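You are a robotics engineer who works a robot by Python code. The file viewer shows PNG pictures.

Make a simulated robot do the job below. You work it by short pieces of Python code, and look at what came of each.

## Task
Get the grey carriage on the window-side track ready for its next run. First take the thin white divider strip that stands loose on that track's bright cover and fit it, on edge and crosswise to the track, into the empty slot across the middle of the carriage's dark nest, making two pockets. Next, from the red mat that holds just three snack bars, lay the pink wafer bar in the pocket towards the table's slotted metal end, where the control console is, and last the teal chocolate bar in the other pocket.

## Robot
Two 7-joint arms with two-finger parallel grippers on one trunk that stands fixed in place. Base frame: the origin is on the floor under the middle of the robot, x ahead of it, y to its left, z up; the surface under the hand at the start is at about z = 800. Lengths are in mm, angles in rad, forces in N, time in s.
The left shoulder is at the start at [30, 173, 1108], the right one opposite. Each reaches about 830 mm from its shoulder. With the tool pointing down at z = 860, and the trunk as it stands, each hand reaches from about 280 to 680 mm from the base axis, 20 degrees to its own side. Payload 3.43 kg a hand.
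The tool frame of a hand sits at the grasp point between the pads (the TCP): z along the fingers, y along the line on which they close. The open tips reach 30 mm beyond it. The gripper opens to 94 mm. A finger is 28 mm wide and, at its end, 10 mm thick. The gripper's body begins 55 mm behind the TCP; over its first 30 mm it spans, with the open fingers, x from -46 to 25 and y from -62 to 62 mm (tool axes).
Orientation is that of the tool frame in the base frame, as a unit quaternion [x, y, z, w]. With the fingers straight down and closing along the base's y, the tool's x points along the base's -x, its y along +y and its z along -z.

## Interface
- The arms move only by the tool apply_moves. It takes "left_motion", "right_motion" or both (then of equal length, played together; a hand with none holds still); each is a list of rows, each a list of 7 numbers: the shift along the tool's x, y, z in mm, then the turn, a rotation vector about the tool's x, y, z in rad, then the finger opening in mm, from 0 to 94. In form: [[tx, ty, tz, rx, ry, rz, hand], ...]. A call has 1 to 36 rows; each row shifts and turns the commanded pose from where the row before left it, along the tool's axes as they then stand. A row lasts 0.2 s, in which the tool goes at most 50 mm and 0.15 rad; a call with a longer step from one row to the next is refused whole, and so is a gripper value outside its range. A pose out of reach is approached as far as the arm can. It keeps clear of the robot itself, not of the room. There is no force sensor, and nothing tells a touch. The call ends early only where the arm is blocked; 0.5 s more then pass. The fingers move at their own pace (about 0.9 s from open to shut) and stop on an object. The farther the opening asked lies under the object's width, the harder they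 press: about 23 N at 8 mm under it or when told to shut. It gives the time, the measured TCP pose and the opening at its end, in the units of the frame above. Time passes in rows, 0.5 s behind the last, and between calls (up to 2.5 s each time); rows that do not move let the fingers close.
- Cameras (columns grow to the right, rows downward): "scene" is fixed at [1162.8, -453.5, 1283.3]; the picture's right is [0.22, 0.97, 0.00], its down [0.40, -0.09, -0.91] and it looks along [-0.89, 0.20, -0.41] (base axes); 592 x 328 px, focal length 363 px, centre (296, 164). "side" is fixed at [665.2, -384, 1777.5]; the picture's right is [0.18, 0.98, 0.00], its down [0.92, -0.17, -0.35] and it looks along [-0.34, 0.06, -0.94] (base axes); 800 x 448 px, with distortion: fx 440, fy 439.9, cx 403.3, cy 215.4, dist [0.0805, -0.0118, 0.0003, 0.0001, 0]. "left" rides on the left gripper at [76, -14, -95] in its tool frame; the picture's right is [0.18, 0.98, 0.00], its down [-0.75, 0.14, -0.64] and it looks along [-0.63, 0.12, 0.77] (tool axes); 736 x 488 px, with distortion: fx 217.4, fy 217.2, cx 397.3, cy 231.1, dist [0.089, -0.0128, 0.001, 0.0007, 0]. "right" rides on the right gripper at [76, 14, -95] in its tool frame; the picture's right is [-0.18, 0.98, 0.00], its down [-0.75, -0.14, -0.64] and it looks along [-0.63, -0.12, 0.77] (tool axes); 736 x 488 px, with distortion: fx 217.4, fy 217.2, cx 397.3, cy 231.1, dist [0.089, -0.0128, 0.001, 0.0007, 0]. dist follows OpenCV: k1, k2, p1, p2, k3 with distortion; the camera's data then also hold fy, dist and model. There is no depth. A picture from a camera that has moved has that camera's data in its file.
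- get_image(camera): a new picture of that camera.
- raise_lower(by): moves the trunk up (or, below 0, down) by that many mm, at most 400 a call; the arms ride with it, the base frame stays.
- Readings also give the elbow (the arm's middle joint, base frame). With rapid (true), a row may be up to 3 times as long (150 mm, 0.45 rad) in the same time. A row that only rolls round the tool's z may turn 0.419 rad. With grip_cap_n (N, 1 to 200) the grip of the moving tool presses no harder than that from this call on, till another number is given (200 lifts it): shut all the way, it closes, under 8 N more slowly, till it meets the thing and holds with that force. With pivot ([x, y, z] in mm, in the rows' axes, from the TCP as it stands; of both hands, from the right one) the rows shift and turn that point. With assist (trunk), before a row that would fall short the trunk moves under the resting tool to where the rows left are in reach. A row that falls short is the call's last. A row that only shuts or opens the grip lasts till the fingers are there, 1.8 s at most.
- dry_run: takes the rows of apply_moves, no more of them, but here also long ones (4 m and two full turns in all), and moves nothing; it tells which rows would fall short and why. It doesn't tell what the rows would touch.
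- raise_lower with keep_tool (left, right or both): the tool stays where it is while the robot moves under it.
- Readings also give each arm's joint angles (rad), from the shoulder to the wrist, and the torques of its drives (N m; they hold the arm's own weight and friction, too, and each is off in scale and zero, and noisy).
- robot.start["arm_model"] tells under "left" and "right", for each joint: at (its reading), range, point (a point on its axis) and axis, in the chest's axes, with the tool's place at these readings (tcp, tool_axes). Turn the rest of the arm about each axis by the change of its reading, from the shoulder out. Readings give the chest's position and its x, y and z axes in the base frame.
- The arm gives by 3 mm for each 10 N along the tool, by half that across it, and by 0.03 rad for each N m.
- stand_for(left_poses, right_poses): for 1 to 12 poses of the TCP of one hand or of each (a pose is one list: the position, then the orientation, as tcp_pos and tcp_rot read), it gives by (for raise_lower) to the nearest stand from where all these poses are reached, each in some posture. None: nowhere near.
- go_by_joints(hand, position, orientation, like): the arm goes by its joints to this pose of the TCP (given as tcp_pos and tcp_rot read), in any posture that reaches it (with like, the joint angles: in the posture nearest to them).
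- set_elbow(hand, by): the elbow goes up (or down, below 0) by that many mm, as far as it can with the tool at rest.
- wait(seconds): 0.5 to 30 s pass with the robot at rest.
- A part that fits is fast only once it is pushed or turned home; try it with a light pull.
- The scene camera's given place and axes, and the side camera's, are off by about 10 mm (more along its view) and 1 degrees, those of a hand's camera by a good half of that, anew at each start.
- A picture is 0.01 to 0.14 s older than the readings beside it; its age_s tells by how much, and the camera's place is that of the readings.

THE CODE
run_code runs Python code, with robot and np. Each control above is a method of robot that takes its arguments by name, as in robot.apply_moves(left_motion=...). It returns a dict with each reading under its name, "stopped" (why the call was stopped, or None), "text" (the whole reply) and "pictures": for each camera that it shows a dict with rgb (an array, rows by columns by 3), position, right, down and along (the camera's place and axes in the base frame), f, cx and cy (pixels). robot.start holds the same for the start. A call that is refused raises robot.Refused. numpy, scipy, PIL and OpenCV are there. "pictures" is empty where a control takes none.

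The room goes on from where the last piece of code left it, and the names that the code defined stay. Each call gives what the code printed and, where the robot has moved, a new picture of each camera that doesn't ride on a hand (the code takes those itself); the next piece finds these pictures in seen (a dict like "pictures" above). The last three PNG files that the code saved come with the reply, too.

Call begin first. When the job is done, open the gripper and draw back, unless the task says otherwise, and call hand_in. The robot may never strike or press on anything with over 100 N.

Request:
begin()

```text
The code runs in /workdir/runs/start0.
time_s: 0.0
left_tcp_pos: [428.5, -43.2, 1196.4]
left_tcp_rot: [0.0, 1.0, 0.0, 0.0]
left_opening: 94.2
left_joint angles: [-0.693, 0.574, -0.063, 1.286, -0.246, 1.496, 0.681]
left_joint torques: [-4.8, -12.45, 2.02, -6.21, 0.28, 0.07, -0.01]
left_elbow: [188.5, 138.8, 1388.1]
right_tcp_pos: [309.6, -463.9, 1187.0]
right_tcp_rot: [0.0, 1.0, 0.0, 0.0]
right_opening: 94.0
right_joint angles: [0.545, -0.005, -0.014, 1.548, -0.298, 1.415, -0.539]
right_joint torques: [-2.72, -8.52, 1.96, -6.57, 0.06, 0.16, -0.06]
right_elbow: [59.9, -301.3, 1405.4]
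trunk travel left (down, up): [-225.0, 185.0]
chest position: [-0.3, 0.6, 1108.2]
chest axes: [[1.0, 0.0, 0.0], [0.0, 1.0, 0.0], [0.0, 0.0, 1.0]]
at 0 s; pictures: scene, side
```

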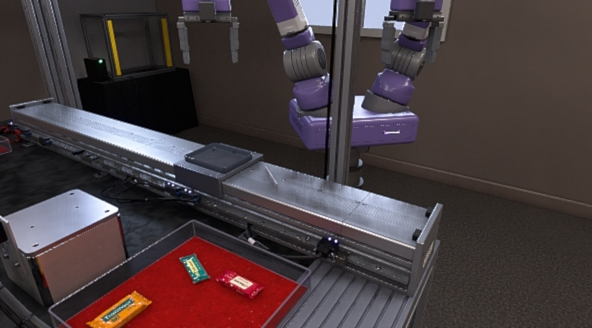

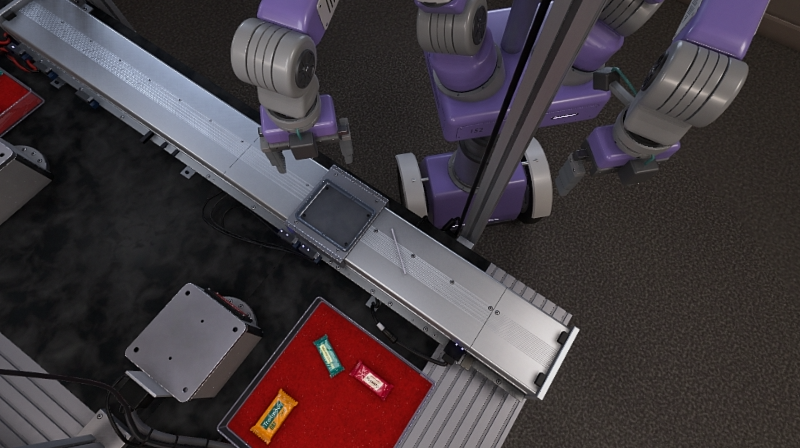

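```python
import numpy as np, cv2
from PIL import Image
print(robot.start.keys())
for k,v in robot.start.items():
    if k not in('pictures','text'): print(k,v)
for c in ['left','right']:
    r=robot.get_image(camera=c)
    p=r['pictures'][c]
    print({k:v for k,v in p.items() if k!='rgb'})
    Image.fromarray(p['rgb']).resize((1472,976),Image.LANCZOS).save(f'{c}.png')
p=robot.start['pictures']['side']
print({k:v for k,v in p.items() if k!='rgb'})
Image.fromarray(p['rgb'][130:448,200:600]).resize((1600,1272),Image.LANCZOS).save('s.png')
```

```text
dict_keys(['stopped', 'text', 'time_s', 'left_tcp_pos', 'left_tcp_rot', 'left_opening', 'left_joint angles', 'left_joint torques', 'left_elbow', 'right_tcp_pos', 'right_tcp_rot', 'right_opening', 'right_joint angles', 'right_joint torques', 'right_elbow', 'trunk travel left (down, up)', 'chest position', 'chest axes', 'pictures', 'arm_model'])
stopped None
time_s 0.0
left_tcp_pos [428.5, -43.2, 1196.4]
left_tcp_rot [0.0, 1.0, 0.0, 0.0]
left_opening 94.2
left_joint angles [-0.693, 0.574, -0.063, 1.286, -0.246, 1.496, 0.681]
left_joint torques [-4.8, -12.45, 2.02, -6.21, 0.28, 0.07, -0.01]
left_elbow [188.5, 138.8, 1388.1]
right_tcp_pos [309.6, -463.9, 1187.0]
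right_tcp_rot [0.0, 1.0, 0.0, 0.0]
right_opening 94.0
right_joint angles [0.545, -0.005, -0.014, 1.548, -0.298, 1.415, -0.539]
right_joint torques [-2.72, -8.52, 1.96, -6.57, 0.06, 0.16, -0.06]
right_elbow [59.9, -301.3, 1405.4]
trunk travel left (down, up) [-225.0, 185.0]
chest position [-0.3, 0.6, 1108.2]
chest axes [[1.0, 0.0, 0.0], [0.0, 1.0, 0.0], [0.0, 0.0, 1.0]]
arm_model {'left': {'at': [-0.69272, 0.57491, -0.0637, 1.28631, -0.24574, 1.4961, 0.6805], 'range': [[-2.25147, 2.25147], [-1.46608, 2.05949], [-2.56563, 2.56563], [0.03491, 2.56563], [-2.86234, 2.86234], [-2.00713, 2.00713], [-3.00197, 3.00197]], 'point': [[30.0, 119.2, -148.5], [30.0, 173.4, 0.0], [70.5, 169.7, 87.8], [189.2, 138.3, 280.4], [270.5, 83.6, 307.6], [427.3, -43.4, 292.5], [427.3, -43.4, 222.5]], 'axis': [[0.0, 0.3429, 0.9394], [0.6386, 0.7229, -0.2639], [-0.4185, 0.0384, -0.9074], [0.5962, 0.7653, -0.2425], [-0.7751, 0.6275, 0.0747], [0.6292, 0.7772, 0.0], [0.0, 0.0, 1.0]], 'slides': [False, False, False, False, False, False, False], 'tcp': [427.3, -43.4, 87.5], 'tool_axes': [[-1.0, 0.0001, 0.0], [0.0001, 1.0, 0.0], [0.0, 0.0, -1.0]]}, 'right': {'at': [0.54384, -0.00541, -0.01466, 1.54811, -0.29863, 1.41494, -0.53913], 'range': [[-2.25147, 2.25147], [-1.46608, 2.05949], [-2.56563, 2.56563], [0.03491, 2.56563], [-2.86234, 2.86234], [-2.00713, 2.00713], [-3.00197, 3.00197]], 'point': [[30.0, -119.2, -148.5], [30.0, -173.4, 0.0], [29.5, -206.4, 91.0], [58.6, -300.9, 296.9], [138.5, -360.8, 315.6], [310.0, -463.5, 284.2], [310.1, -463.5, 214.2]], 'axis': [[0.0, 0.3429, -0.9394], [0.5174, 0.8039, 0.2934], [-0.0047, -0.3403, 0.9403], [0.5298, 0.7967, 0.2909], [0.8478, -0.5072, -0.1552], [0.5134, 0.8581, 0.0002], [0.0002, 0.0002, -1.0]], 'slides': [False, False, False, False, False, False, False],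 'tcp': [310.1, -463.4, 79.2], 'tool_axes': [[-1.0, 0.0, -0.0002], [0.0, 1.0, 0.0001], [0.0002, 0.0002, -1.0]]}}
{'position': array([ 350.8,  -57.6, 1290.1]), 'right': array([-1.849e-01,  9.827e-01,  9.000e-04]), 'down': array([0.7531, 0.1411, 0.6426]), 'along': array([ 0.6313,  0.1195, -0.7662]), 'f': 217.4, 'cx': 397.3, 'cy': 231.1, 'fy': 217.2, 'dist': array([ 0.089 , -0.0128,  0.001 ,  0.0007,  0.    ]), 'model': 'radial', 'age_s': 0.097}
{'position': array([ 233.9, -447.5, 1281.7]), 'right': array([1.842e-01, 9.829e-01, 2.000e-04]), 'down': array([ 0.754 , -0.1415,  0.6415]), 'along': array([ 0.6305, -0.1181, -0.7671]), 'f': 217.4, 'cx': 397.3, 'cy': 231.1, 'fy': 217.2, 'dist': array([ 0.089 , -0.0128,  0.001 ,  0.0007,  0.    ]), 'model': 'radial', 'age_s': 0.102}
{'position': array([ 665.2, -384. , 1777.5]), 'right': array([0.1771, 0.9842, 0.    ]), 'down': array([ 0.9223, -0.166 , -0.3491]), 'along': array([-0.3436,  0.0618, -0.9371]), 'f': 440.0, 'cx': 403.3, 'cy': 215.4, 'fy': 439.9, 'dist': array([ 0.0805, -0.0118,  0.0003,  0.0001,  0.    ]), 'model': 'radial', 'age_s': 0.086}
at 0 s; pictures: left.png, right.png, s.png
```

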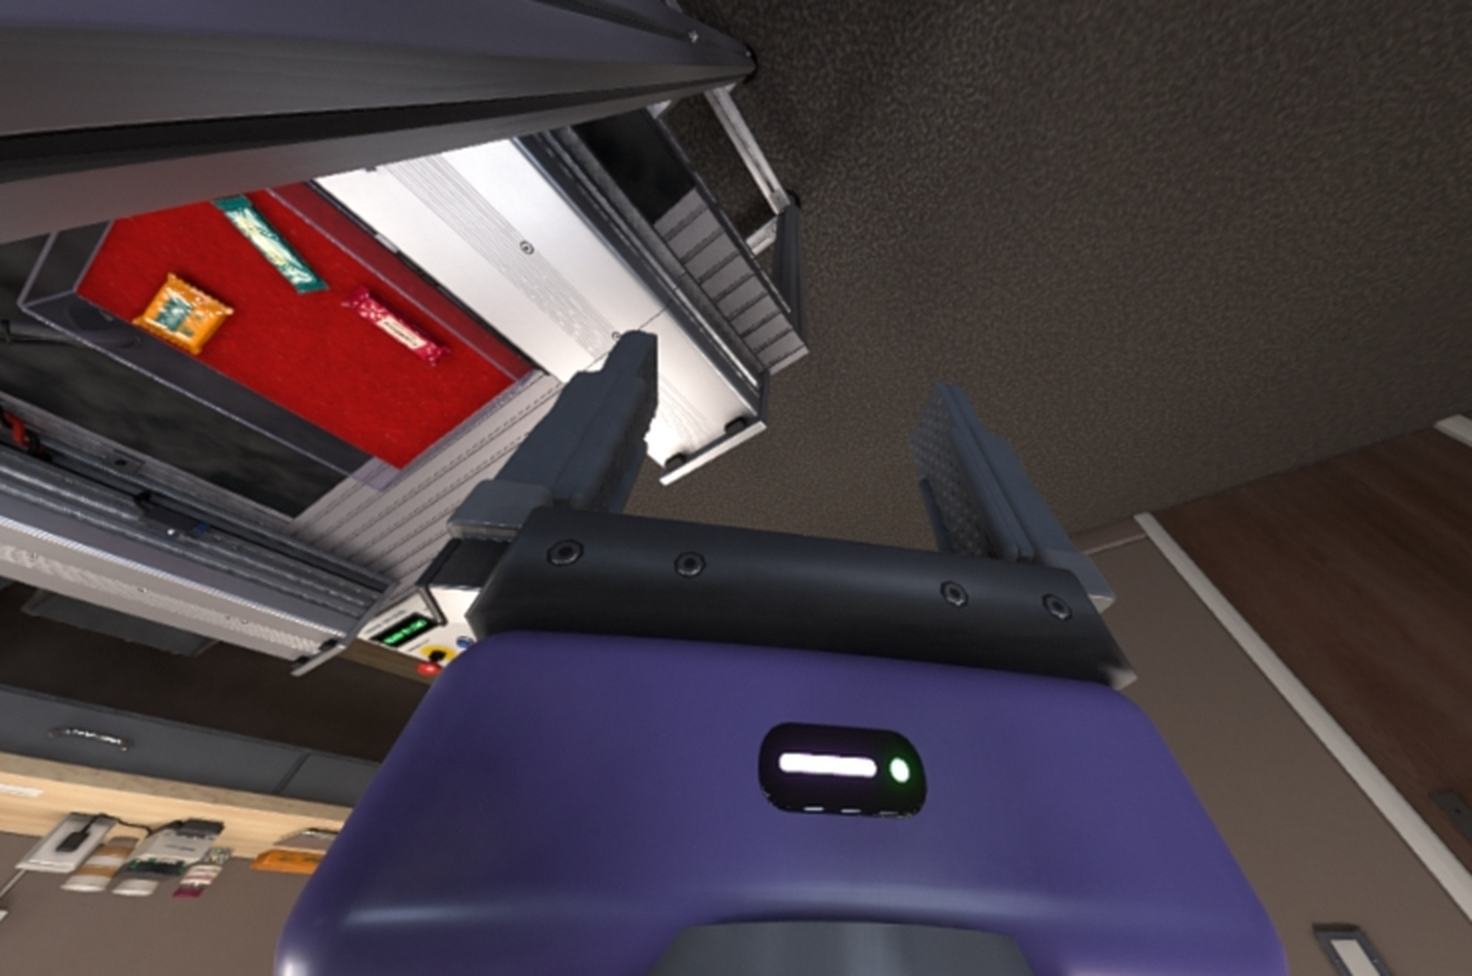

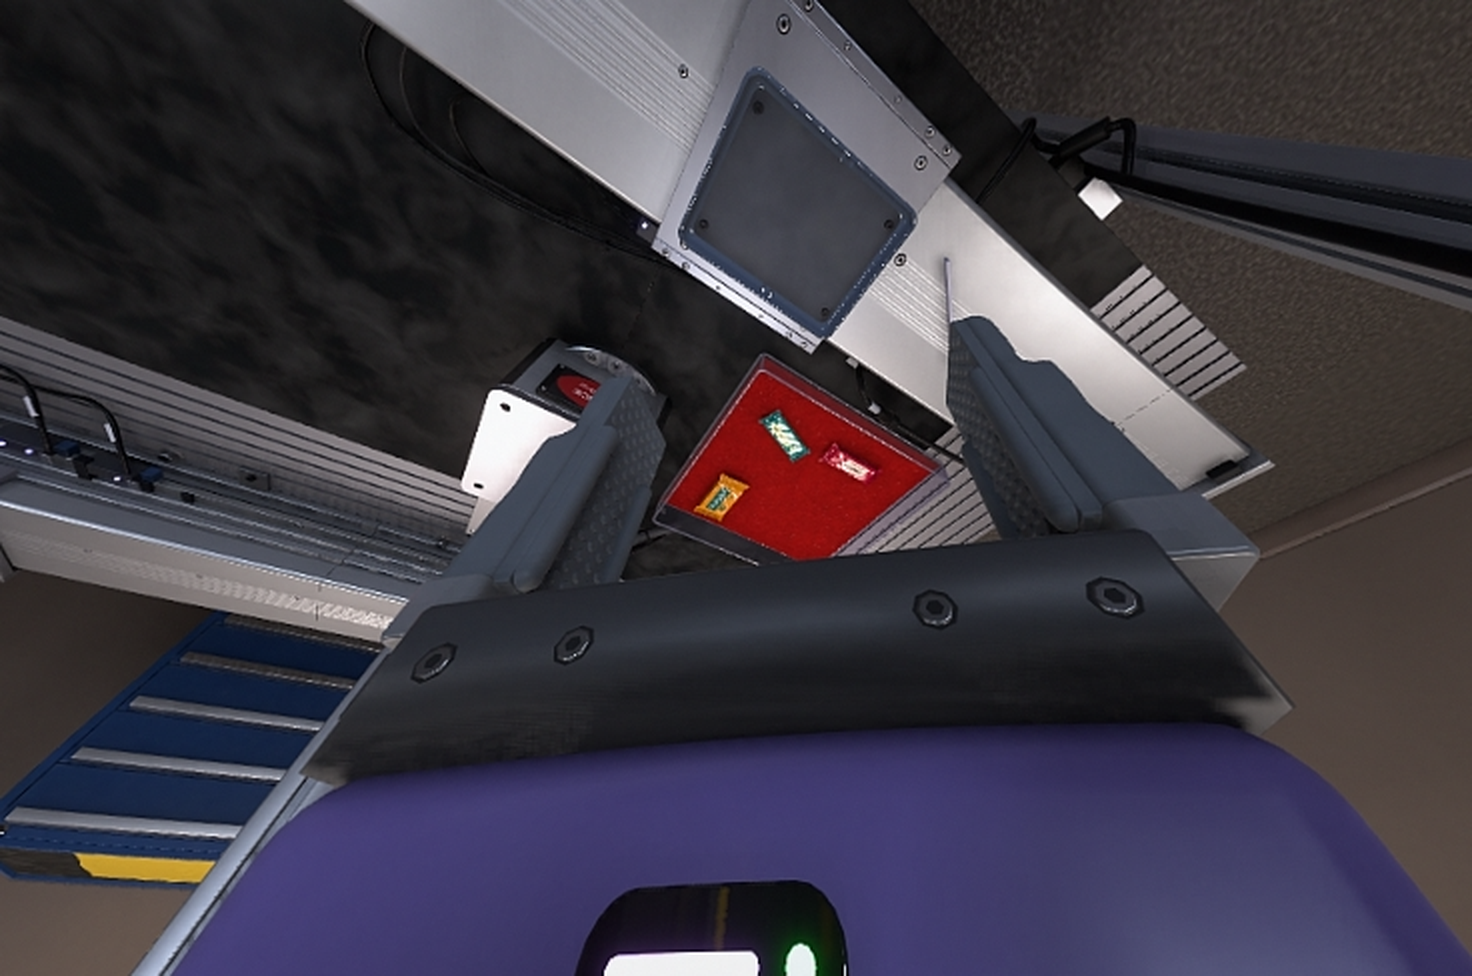

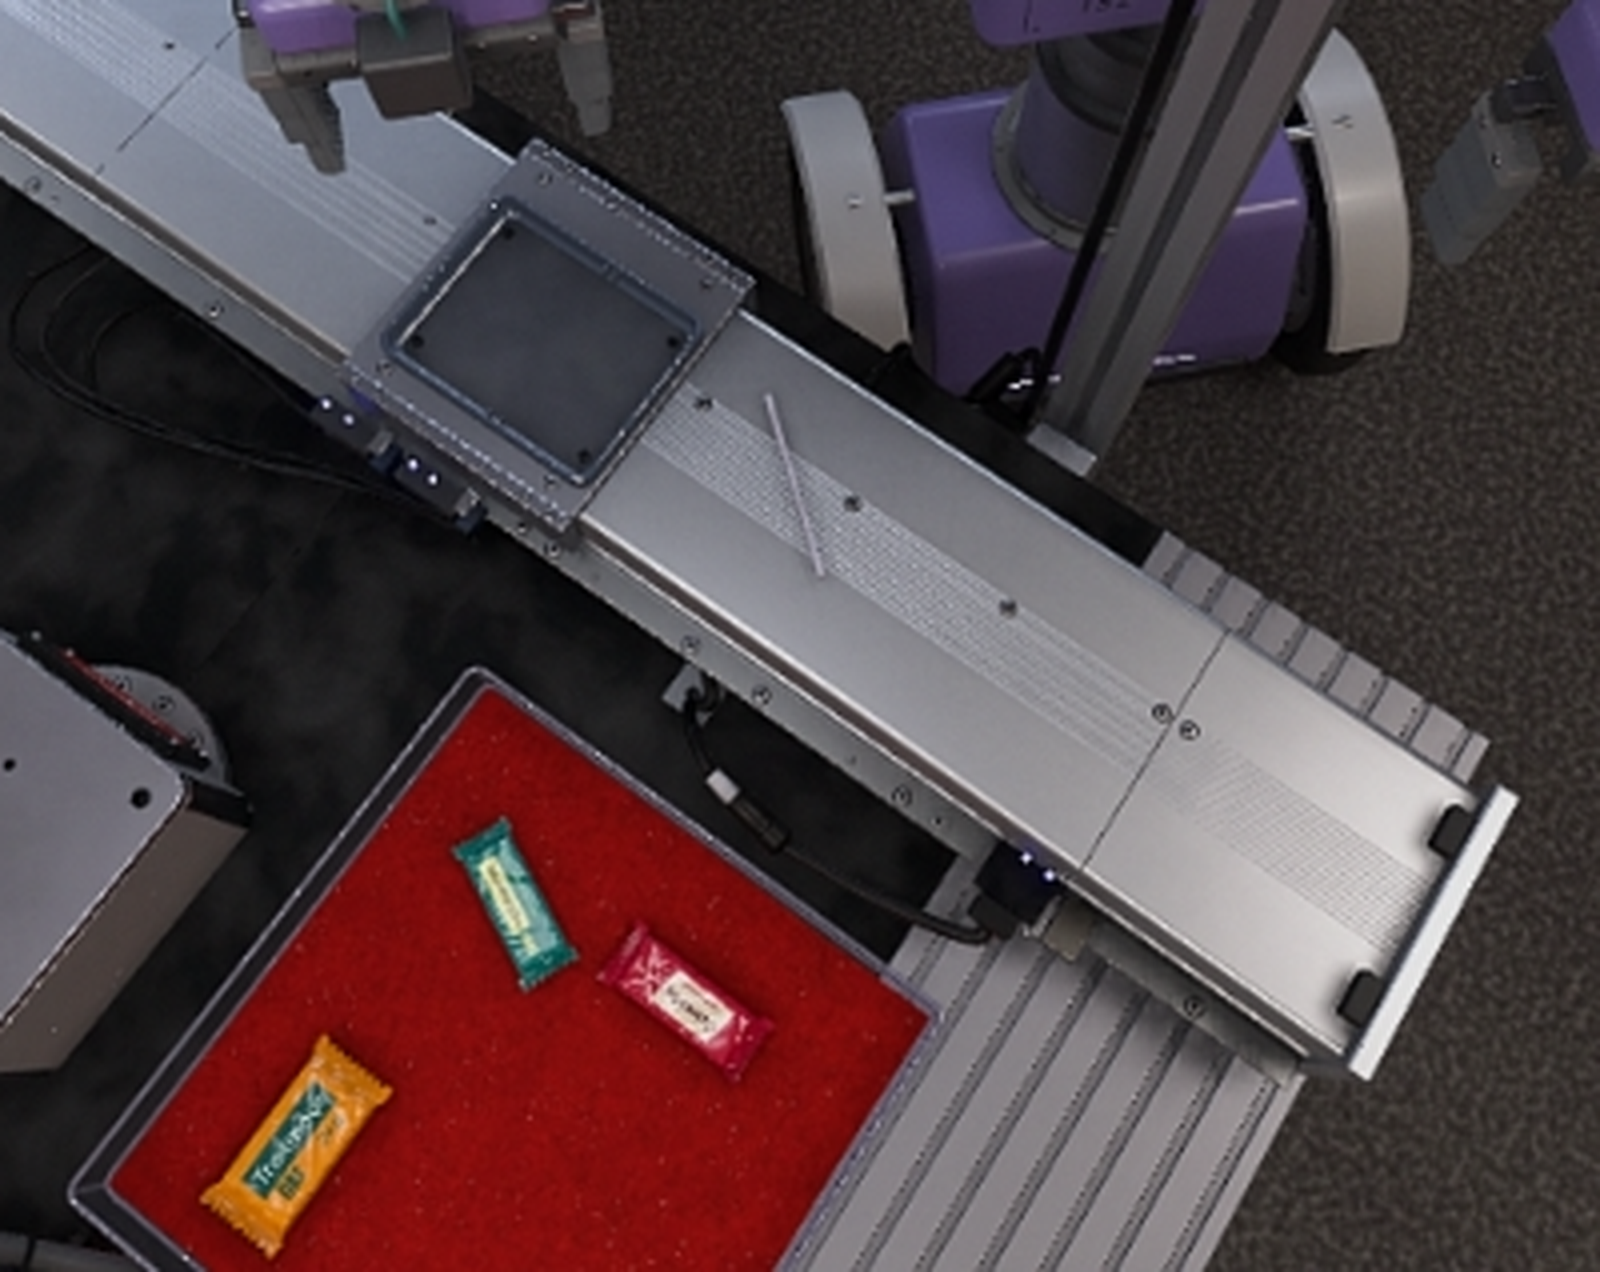

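```python
from scipy.spatial.transform import Rotation as Rot
from scipy.optimize import least_squares
np.set_printoptions(precision=2,suppress=True,linewidth=150)
def Kd(p):
    K=np.array([[p['f'],0,p['cx']],[0,p.get('fy',p['f']),p['cy']],[0,0,1.]])
    return K,np.array(p.get('dist',np.zeros(5)),float)
def camR(p): return np.array([p['right'],p['down'],p['along']],float).T
def ray(p,uv):
    K,d=Kd(p)
    n=cv2.undistortPointsIter(np.array([[uv]],float),K,d,None,None,(3,100,1e-9))[0,0]
    v=camR(p)@np.array([n[0],n[1],1]); return np.array(p['position'],float),v/np.linalg.norm(v)
def proj(p,X):
    K,d=Kd(p); X=np.atleast_2d(np.array(X,float))
    Xc=(X-p['position'])@camR(p)
    return cv2.projectPoints(Xc,np.zeros(3),np.zeros(3),K,d)[0][:,0]
def onz(p,uv,z):
    o,v=ray(p,uv); return o+v*(z-o[2])/v[2]
def tri(obs):
    A=np.zeros((3,3));b=np.zeros(3);R=[]
    for p,uv in obs:
        o,v=ray(p,uv);M=np.eye(3)-np.outer(v,v);A+=M;b+=M@o;R.append((o,M))
    X=np.linalg.solve(A,b)
    return X,np.array([np.linalg.norm(M@(X-o)) for o,M in R])
def grab(c):
    return robot.get_image(camera=c)['pictures'][c]
def crop(p,x0,y0,x1,y1,s,fn,grid=20,gam=1.0):
    im=p['rgb'][y0:y1,x0:x1]
    im=cv2.resize(im,None,fx=s,fy=s,interpolation=cv2.INTER_CUBIC)
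    if gam!=1: im=(255*(im/255.)**gam).astype(np.uint8)
    im=im.copy()
    if grid:
        for x in range((x0//grid+1)*grid,x1,grid):
            X=int((x-x0+.5)*s); cv2.line(im,(X,0),(X,10),(255,255,0),1); cv2.putText(im,str(x),(X-12,22),0,.4,(255,255,0),1)
        for y in range((y0//grid+1)*grid,y1,grid):
            Y=int((y-y0+.5)*s); cv2.line(im,(0,Y),(10,Y),(255,255,0),1); cv2.putText(im,str(y),(12,Y+4),0,.4,(255,255,0),1)
    Image.fromarray(im).save(fn)
S0=robot.start['pictures']['side'];C0=robot.start['pictures']['scene']
R0=grab('right');L0=grab('left')
def s4(x,y): return (200+(x+.5)/4-.5,130+(y+.5)/4-.5)
def h2(x,y): return ((x+.5)/2-.5,(y+.5)/2-.5)
pts={'nestscrew1':(s4(509,231),h2(758,106)),'ns2':(s4(672,342),h2(889,224)),'ns3':(s4(584,457),h2(826,313)),'ns4':(s4(418,342),h2(704,223)),
'coverscrew':(s4(704,403),h2(900,260)),'stripend':(s4(769,397),h2(946,259)),'teal':(s4(515,905),h2(783,436)),'pink':(s4(686,1003),h2(850,463)),'orange':(s4(296,1147),h2(721,498)),'traycorner':(s4(475,668),h2(762,354))}
for k,(a,b) in pts.items(): print(k,*tri([(S0,a),(R0,b)]))
print('teal',*tri([(S0,s4(515,905)),(C0,(194,268)),(R0,h2(783,436)),(L0,h2(272,245))]))
print('pink',*tri([(S0,s4(686,1003)),(C0,(240,284)),(R0,h2(850,463)),(L0,h2(397,326))]))
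crop(C0,150,100,450,328,5,'c.png')
crop(R0,300,0,520,200,6,'r.png')
```

```text
nestscrew1 [ 241.81 -477.49  882.9 ] [2.48 2.48]
ns2 [ 327.   -395.8   897.65] [5.17 5.17]
ns3 [ 383.9  -451.42  899.83] [3.67 3.67]
ns4 [ 300.37 -534.44  886.98] [0.74 0.74]
coverscrew [ 358.99 -384.92  882.74] [4.66 4.66]
stripend [ 363.83 -349.87  890.54] [5.28 5.28]
teal [ 587.84 -531.44  788.75] [0.35 0.35]
pink [ 651.6  -446.66  792.69] [2.82 2.82]
orange [ 681.01 -648.96  797.45] [0.61 0.61]
traycorner [ 460.5  -534.8   792.46] [4.18 4.18]
teal [ 579.04 -526.38  805.79] [10.51  7.1   3.5   4.51]
pink [ 642.42 -444.32  807.33] [10.49  7.04  2.84  5.51]
at 0 s; pictures: c.png, r.png
```

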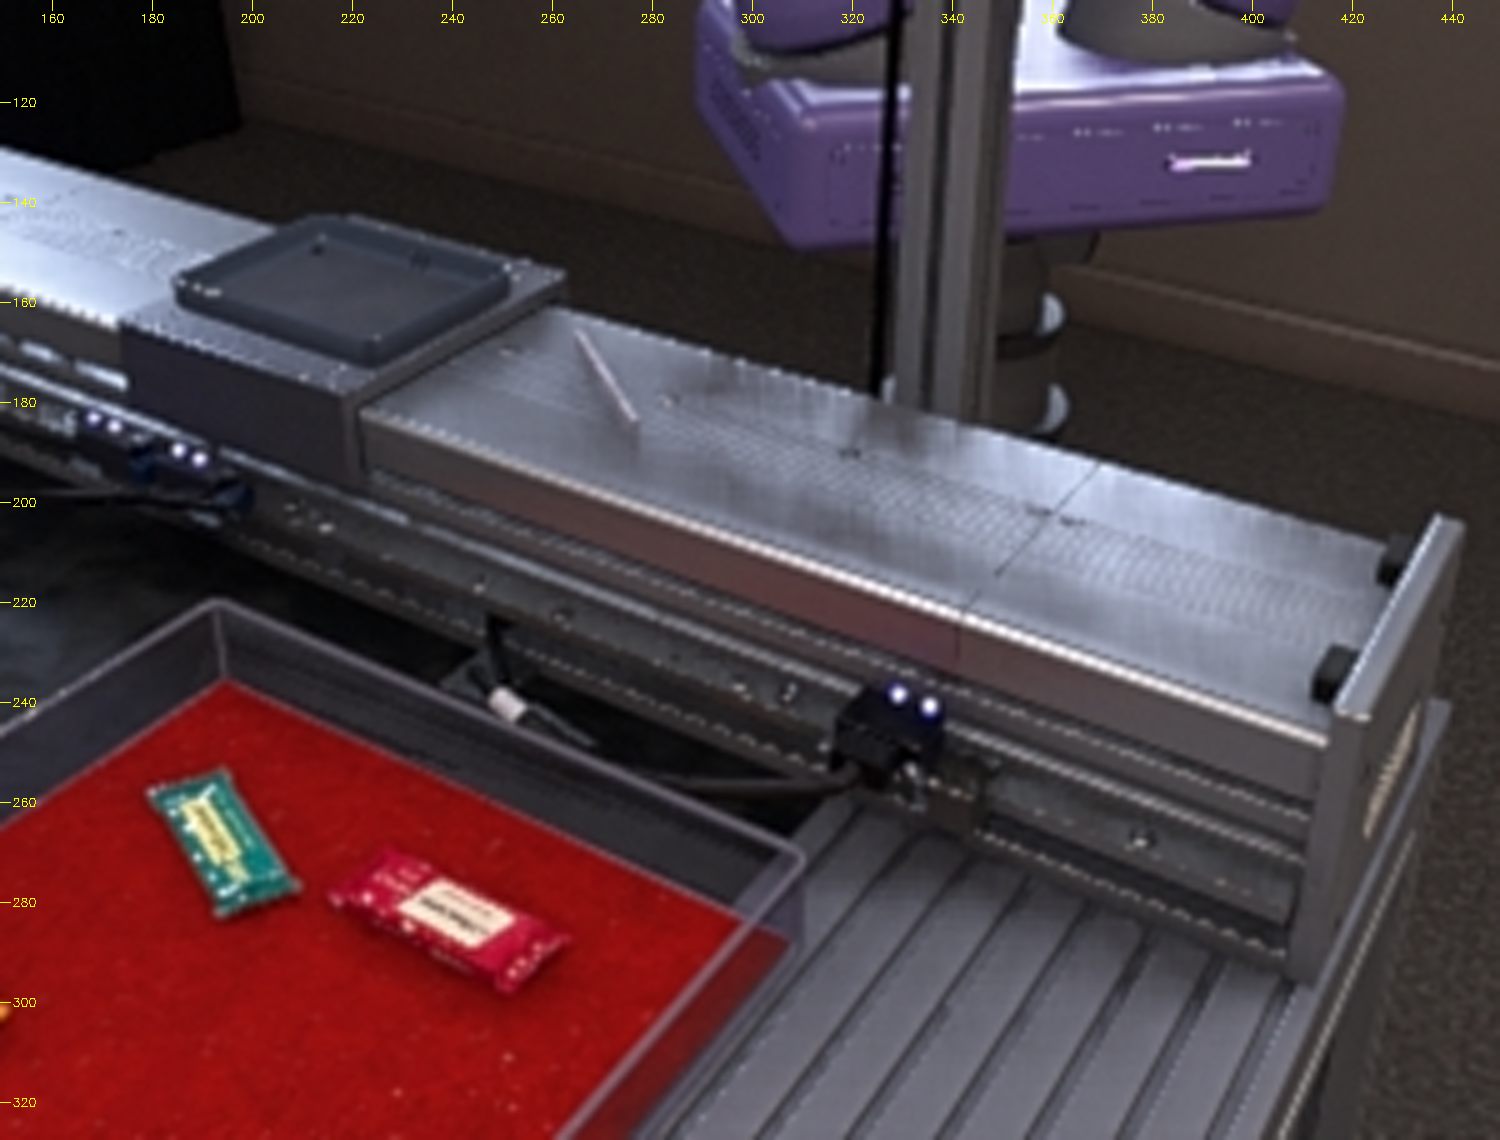

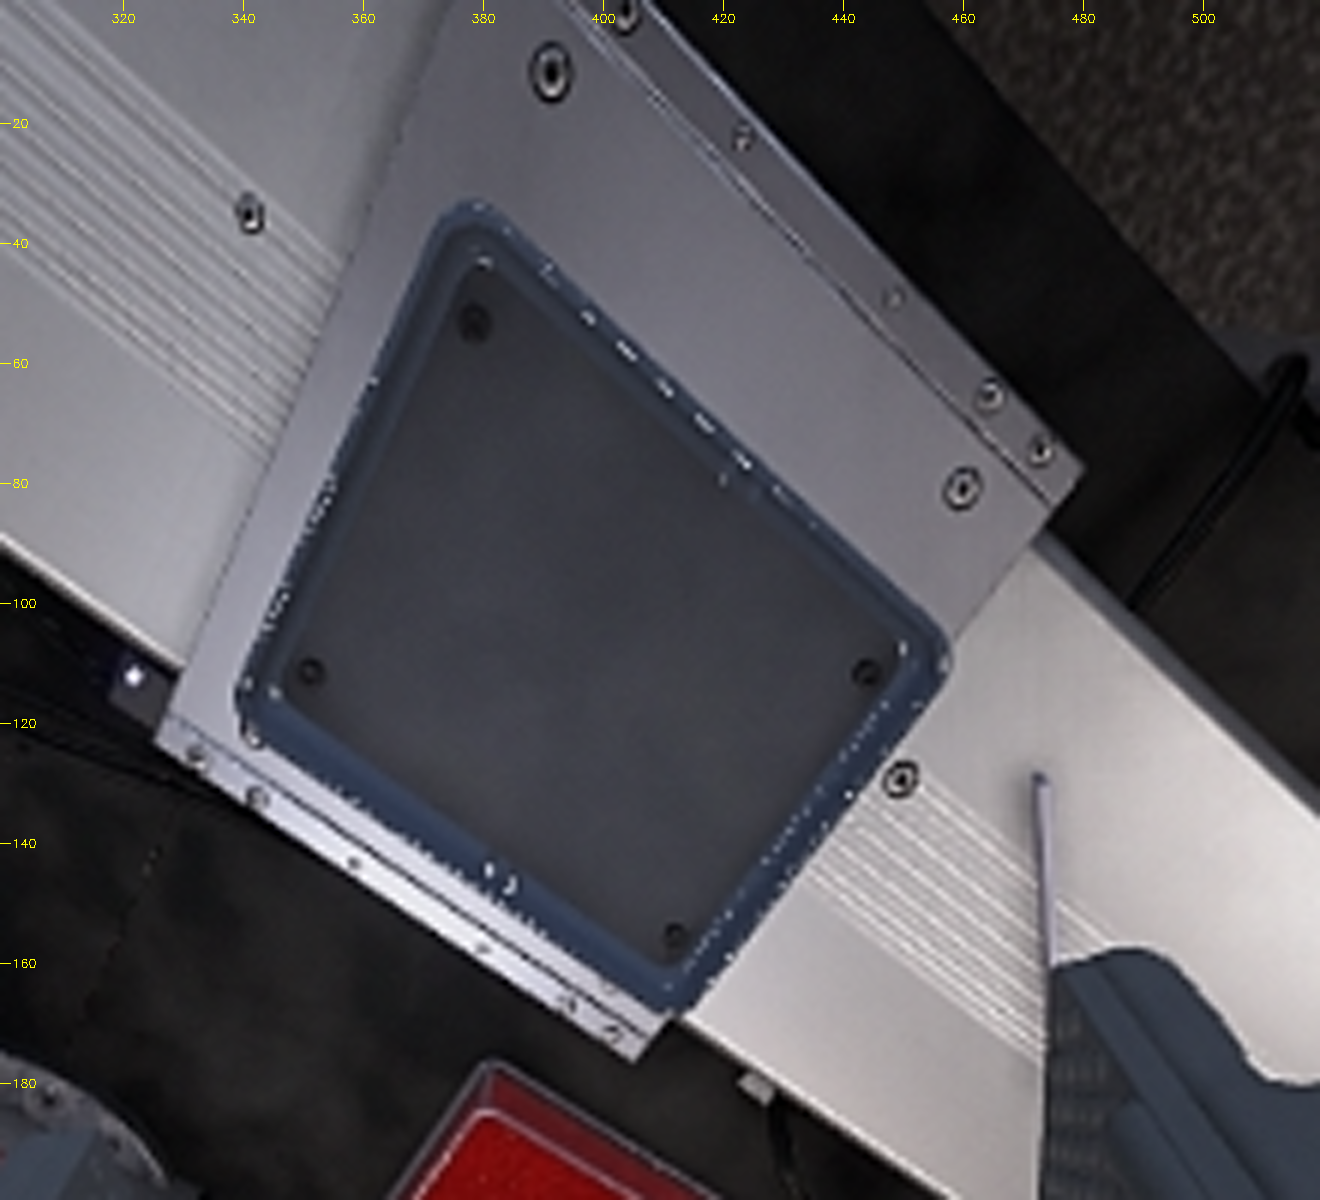

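```python
for n,uv in dict(a=s4(1028,437),b=s4(1085,477),c=s4(1095,462),d=s4(1045,425)).items(): print(n,onz(S0,uv,800))
def plane_line(p,a,b):
    o,v1=ray(p,a);_,v2=ray(p,b);n=np.cross(v1,v2);return o,n/np.linalg.norm(n)
# azimuth lines of post silhouettes
for nm,p,uv in [('sceneL',C0,(329,170)),('sceneR',C0,(348,170)),('sceneL2',C0,(338,10)),('sceneR2',C0,(364,10)),('sideL',S0,s4(1050,410)),('sideR',S0,s4(1105,440)),('sideL2',S0,(560,2)),('sideR2',S0,(608,2)),('R1',R0,h2(1400,150)),('R2',R0,h2(1400,280)),('L1',L0,h2(300,180)),('L2',L0,h2(10,243))]:
    o,v=ray(p,uv); print(nm,o[:2],np.degrees(np.arctan2(v[1],v[0])), 'y at x=300:',o[1]+v[1]/v[0]*(300-o[0]),'z',o[2]+v[2]/v[0]*(300-o[0]))
crop(S0,200,0,800,300,2.6,'s.png',grid=50,gam=.7)
crop(C0,0,0,592,328,2.6,'c.png',grid=50,gam=.7)
```

```text
a [ 385.95 -208.02  800.  ]
b [ 415.18 -181.13  800.  ]
c [ 407.45 -173.4   800.  ]
d [ 380.55 -196.7   800.  ]
sceneL [1162.8 -453.5] 161.34891946227842 y at x=300: -162.27913791524787 z 854.3779351049474
sceneR [1162.8 -453.5] 158.08802913249272 y at x=300: -106.44720927084302 z 848.4731831756778
sceneL2 [1162.8 -453.5] 161.0113189030904 y at x=300: -156.60477883141243 z 1261.0702242768994
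sceneR2 [1162.8 -453.5] 157.30676420247016 y at x=300: -92.70261973066096 z 1260.7204530803108
sideL [ 665.2 -384. ] 146.7438819734904 y at x=300: -144.50862591025083 z 559.5319347601503
sideR [ 665.2 -384. ] 140.87027757029628 y at x=300: -86.89530814368987 z 453.67462055296164
sideL2 [ 665.2 -384. ] 146.14377284833725 y at x=300: -139.00056625964885 z 1384.973807354505
sideR2 [ 665.2 -384. ] 140.08145486709003 y at x=300: -78.44450434554221 z 1372.793895313383
R1 [ 233.9 -447.5] 72.50096894753376 y at x=300: -237.84522070881002 z 1073.575137598635
R2 [ 233.9 -447.5] 63.66196465472521 y at x=300: -313.98003481579894 z 1165.536956672036
L1 [350.8 -57.6] -69.08702304302363 y at x=300: 75.34169366727909 z 1445.3069883669334
L2 [350.8 -57.6] -68.52140270520559 y at x=300: 71.50472011126129 z 1380.9857638220105
at 0 s; pictures: s.png, c.png
```

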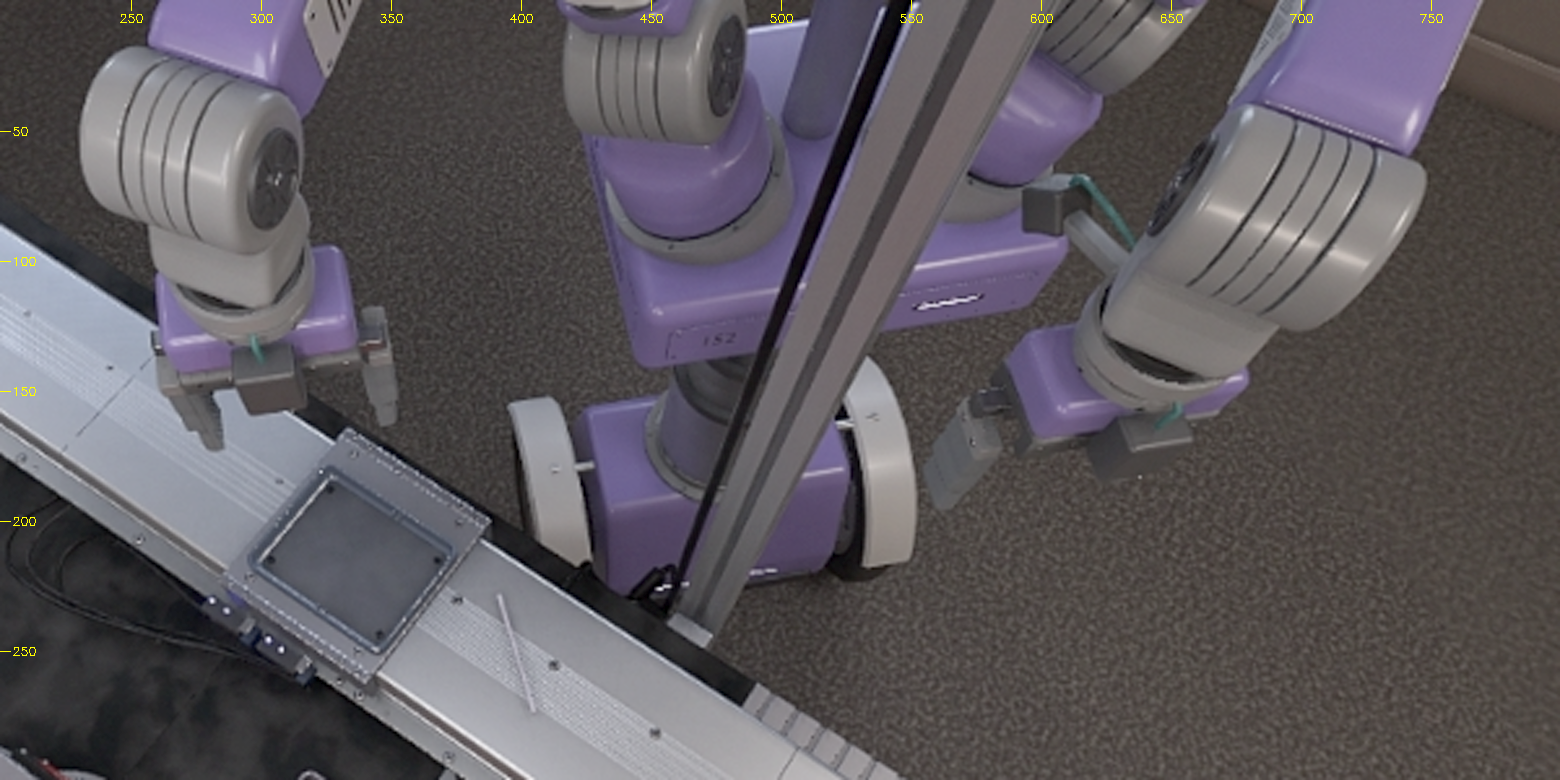

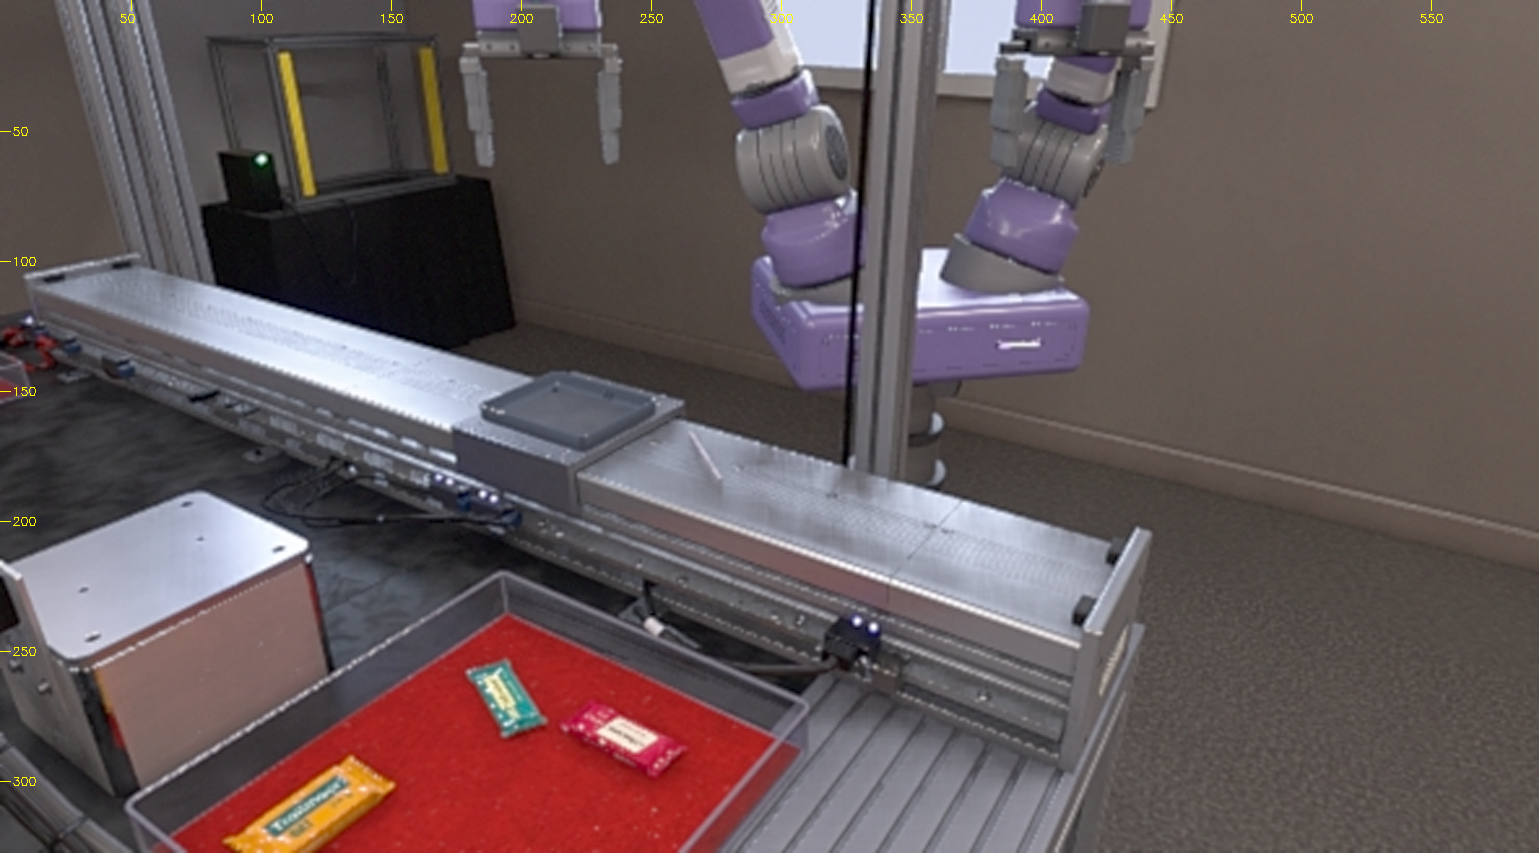

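```python
AM=robot.start['arm_model']
def fk(q,side='right',chest=None):
    m=AM[side]; T=np.eye(4); pts=[]
    for i in range(7):
        a=np.array(m['axis'][i]);a/=np.linalg.norm(a);p=np.array(m['point'][i])
        pts.append(T[:3,:3]@p+T[:3,3])
        Ri=Rot.from_rotvec(a*(q[i]-m['at'][i])).as_matrix()
        Ti=np.eye(4);Ti[:3,:3]=Ri;Ti[:3,3]=p-Ri@p
        T=T@Ti
    c=np.array(chest if chest is not None else ST['chest position'])
    return T[:3,:3]@np.array(m['tcp'])+T[:3,3]+c, T[:3,:3]@np.array(m['tool_axes']).T, np.array(pts)+c
ST=robot.start
def pose(r=None,side='right'):
    r=r or ST
    return np.array(r[side+'_tcp_pos'],float),Rot.from_quat(r[side+'_tcp_rot']).as_matrix()
def Rdown(xdeg,tilt=0,tiltdir=0):
    a=np.radians(xdeg);x=np.array([np.cos(a),np.sin(a),0]);z=np.array([0,0,-1.]);R=np.array([x,np.cross(z,x),z]).T
    if tilt:
        d=np.array([np.cos(np.radians(tiltdir)),np.sin(np.radians(tiltdir)),0]) # tips swing toward d
        R=Rot.from_rotvec(np.cross(z,d)*np.radians(tilt)).as_matrix()@R
    return R
CMD={'p':np.array([309.6,-463.9,1187.0]),'R':Rdown(180),'g':94.}
def mkrows(p,R,g,step=25,rstep=0.1,p0=None,R0_=None):
    p0=CMD['p'] if p0 is None else p0; Ra=CMD['R'] if R0_ is None else R0_
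    rv=Rot.from_matrix(Ra.T@R).as_rotvec(); d=np.array(p,float)-p0
    n=int(max(1,np.ceil(np.linalg.norm(d)/step),np.ceil(np.linalg.norm(rv)/rstep)))
    rows=[];Rc=Ra
    for i in range(n):
        rows.append([*(Rc.T@d/n),*(rv/n),g]); Rc=Rc@Rot.from_rotvec(rv/n).as_matrix()
    return [[float(v) for v in r] for r in rows]
def report(r):
    p,R=pose(r); e=Rot.from_matrix(R@CMD['R'].T).as_rotvec()
    print('t',r['time_s'],'stop',r['stopped'],'pos',p,'err',p-CMD['p'],'roterr(deg)',np.degrees(e),'open',r['right_opening'],'elbow',r['right_elbow'],'q',r['right_joint angles'],'chest z',r['chest position'][2])
def go(p=None,R=None,g=None,step=25,rstep=0.1,hold=0,quiet=False,**kw):
    global ST
    p=CMD['p'] if p is None else np.array(p,float);R=CMD['R'] if R is None else R;g=CMD['g'] if g is None else float(g)
    rows=mkrows(p,R,g,step,rstep)+[[0,0,0,0,0,0,g]]*hold
    for i in range(0,len(rows),36):
        r=robot.apply_moves(right_motion=rows[i:i+36],**kw); ST=r
        if r['stopped']:
            print('STOPPED',r['text']); CMD['p'],CMD['R']=pose(r);CMD['g']=g; return r
    CMD.update(p=p,R=R,g=g)
    if not quiet: report(r)
    return r
def dry(p,R,g=None):
    rows=mkrows(p,R,CMD['g'] if g is None else g,40,.14)
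    r=robot.dry_run(right_motion=rows[:36]); print(r['text'])
VIEWS=[]
def look(c='right'):
    r=robot.get_image(camera=c);p=dict(r['pictures'][c])
    if c=='right':
        rr=r if 'right_tcp_pos' in r else ST
        p['tp'],p['tR']=pose(rr);p['g']=rr['right_opening'];VIEWS.append(p);print('view',len(VIEWS)-1)
    return p
print(fk(ST['right_joint angles']))
r=robot.get_image(camera='right');print(r.keys(),r['text'])
v0=look()
dry([313,-465,1060],Rdown(134))
go([313,-465,1060],Rdown(134))
v1=look();crop(v1,0,0,736,488,2,'r.png',grid=50)
```

```text
(array([ 309.81, -462.82, 1187.23]), array([[-1.,  0.,  0.],
       [ 0.,  1.,  0.],
       [-0.,  0., -1.]]), array([[  29.7 , -118.6 ,  959.7 ],
       [  29.7 , -172.8 , 1108.2 ],
       [  29.23, -205.82, 1199.19],
       [  58.4 , -300.37, 1405.06],
       [ 138.29, -360.31, 1423.72],
       [ 309.74, -463.07, 1392.23],
       [ 309.83, -463.02, 1322.23]]))
dict_keys(['stopped', 'text', 'taken', 'pictures']) taken
view 0
every row is in reach
t 2.3 stop None pos [ 314.3 -464.3 1062.1] err [1.3 0.7 2.1] roterr(deg) [ 0.    0.   -0.05] open 94.0 elbow [85.3, -318.1, 1392.8] q [0.574, 0.101, -0.089, 1.82, -0.311, 1.023, 0.279] chest z 1108.2
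view 1
at 2 s; pictures: scene, side, r.png
```

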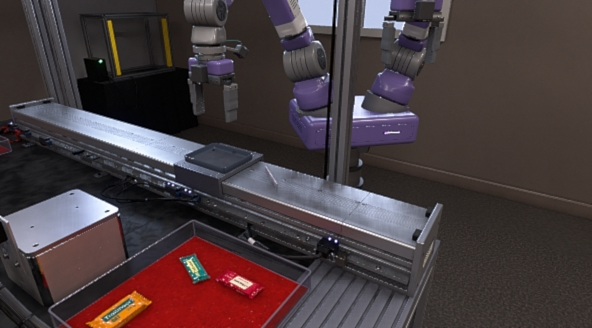

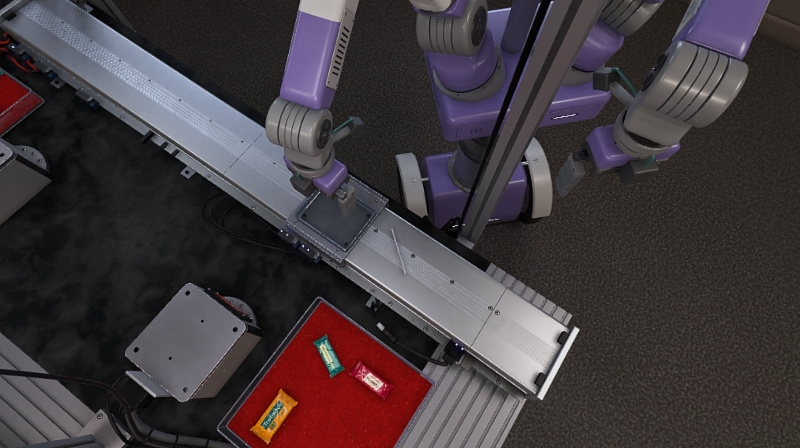

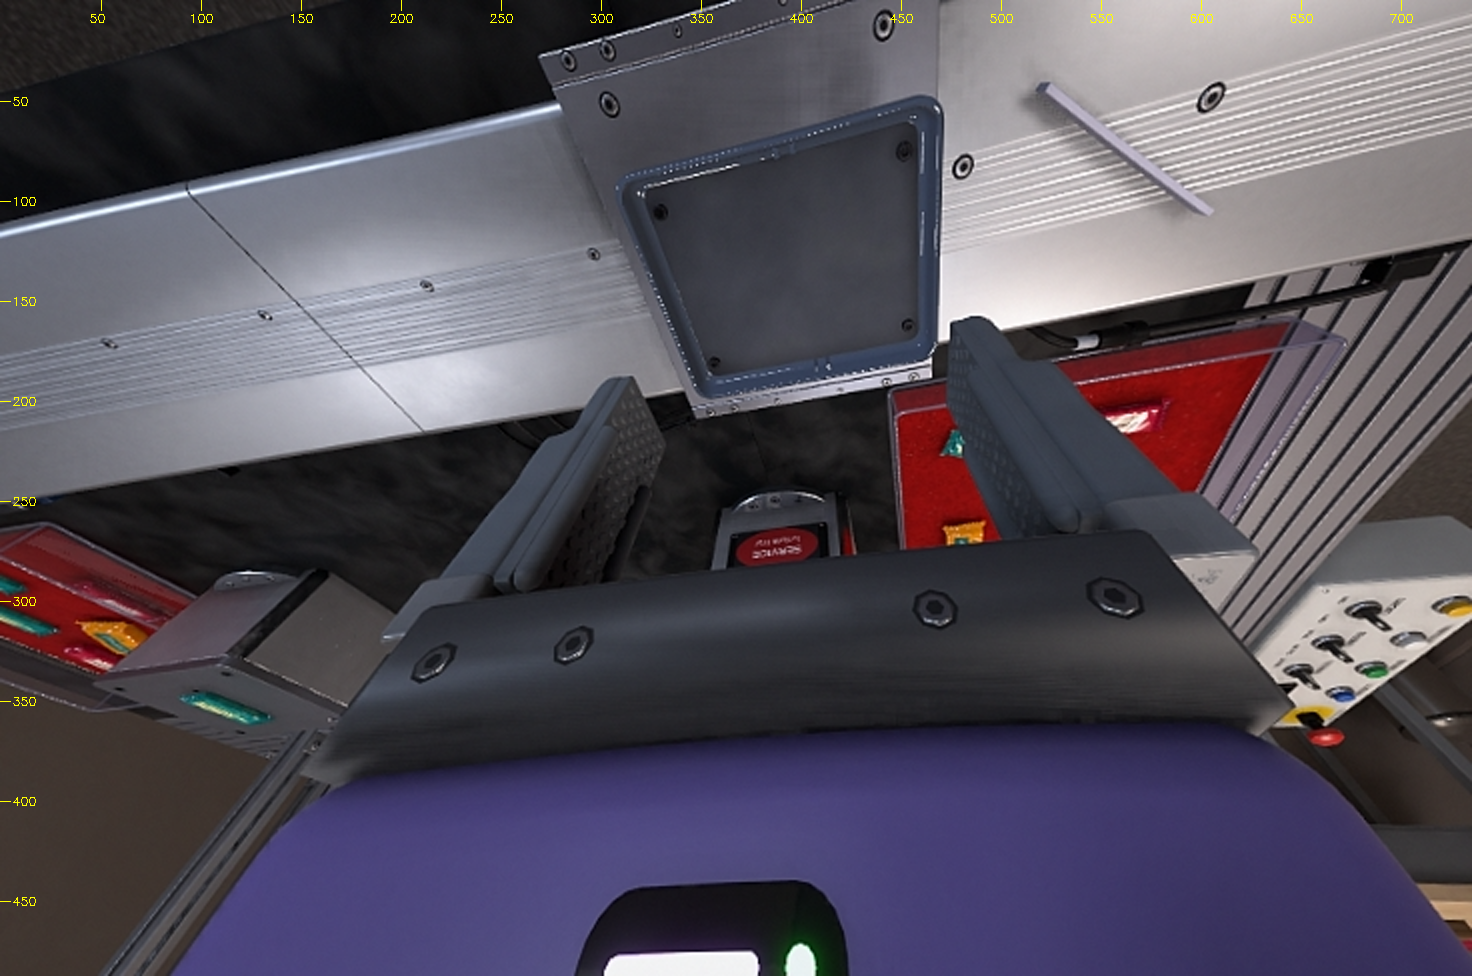

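```python
go(hold=3)
v2=look()
for v in (v0,v1,v2): print(v['tR'].T@(v['position']-v['tp']), (v['tR'].T@camR(v)).round(4).tolist())
print(tri([(v0,h2(758,106)),(v2,h2(660,212))]),tri([(v0,h2(889,224)),(v2,h2(904,150))]),tri([(v0,h2(826,313)),(v2,h2(908,325))]),tri([(v0,h2(704,223)),(v2,h2(714,361))]))
go([313,-465,985],Rdown(134),hold=3)
v3=look();crop(v3,200,0,600,260,4,'r.png',grid=20,gam=.8)
```

```text
t 3.2 stop None pos [ 314.1 -464.2 1062. ] err [1.1 0.8 2. ] roterr(deg) [ 0.11 -0.04  0.1 ] open 94.0 elbow [85.3, -318.1, 1392.8] q [0.574, 0.099, -0.089, 1.82, -0.311, 1.023, 0.276] chest z 1108.2
view 2
[ 75.7  16.4 -94.7] [[-0.1842, -0.754, -0.6305], [0.9829, -0.1415, -0.1181], [-0.0002, -0.6415, 0.7671]]
[ 77.64  14.56 -93.5 ] [[-0.1852, -0.7536, -0.6307], [0.9827, -0.1428, -0.118], [-0.0011, -0.6416, 0.7671]]
[ 77.74  14.72 -93.41] [[-0.1856, -0.7527, -0.6316], [0.9826, -0.1421, -0.1194], [0.0001, -0.6427, 0.7661]]
(array([ 241.26, -473.32,  908.63]), array([0.16, 0.16])) (array([ 328.11, -389.59,  889.36]), array([0.36, 0.36])) (array([ 380.05, -447.55,  910.69]), array([0.84, 0.84])) (array([ 297.09, -528.71,  910.39]), array([0.63, 0.63]))
t 4.6 stop None pos [ 314.  -465.2  989. ] err [ 1.  -0.2  4. ] roterr(deg) [0.  0.  0.1] open 94.0 elbow [114.2, -334.9, 1375.2] q [0.606, 0.216, -0.124, 1.916, -0.326, 0.801, 0.283] chest z 1108.2
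view 3
at 5 s; pictures: scene, side, r.png
```

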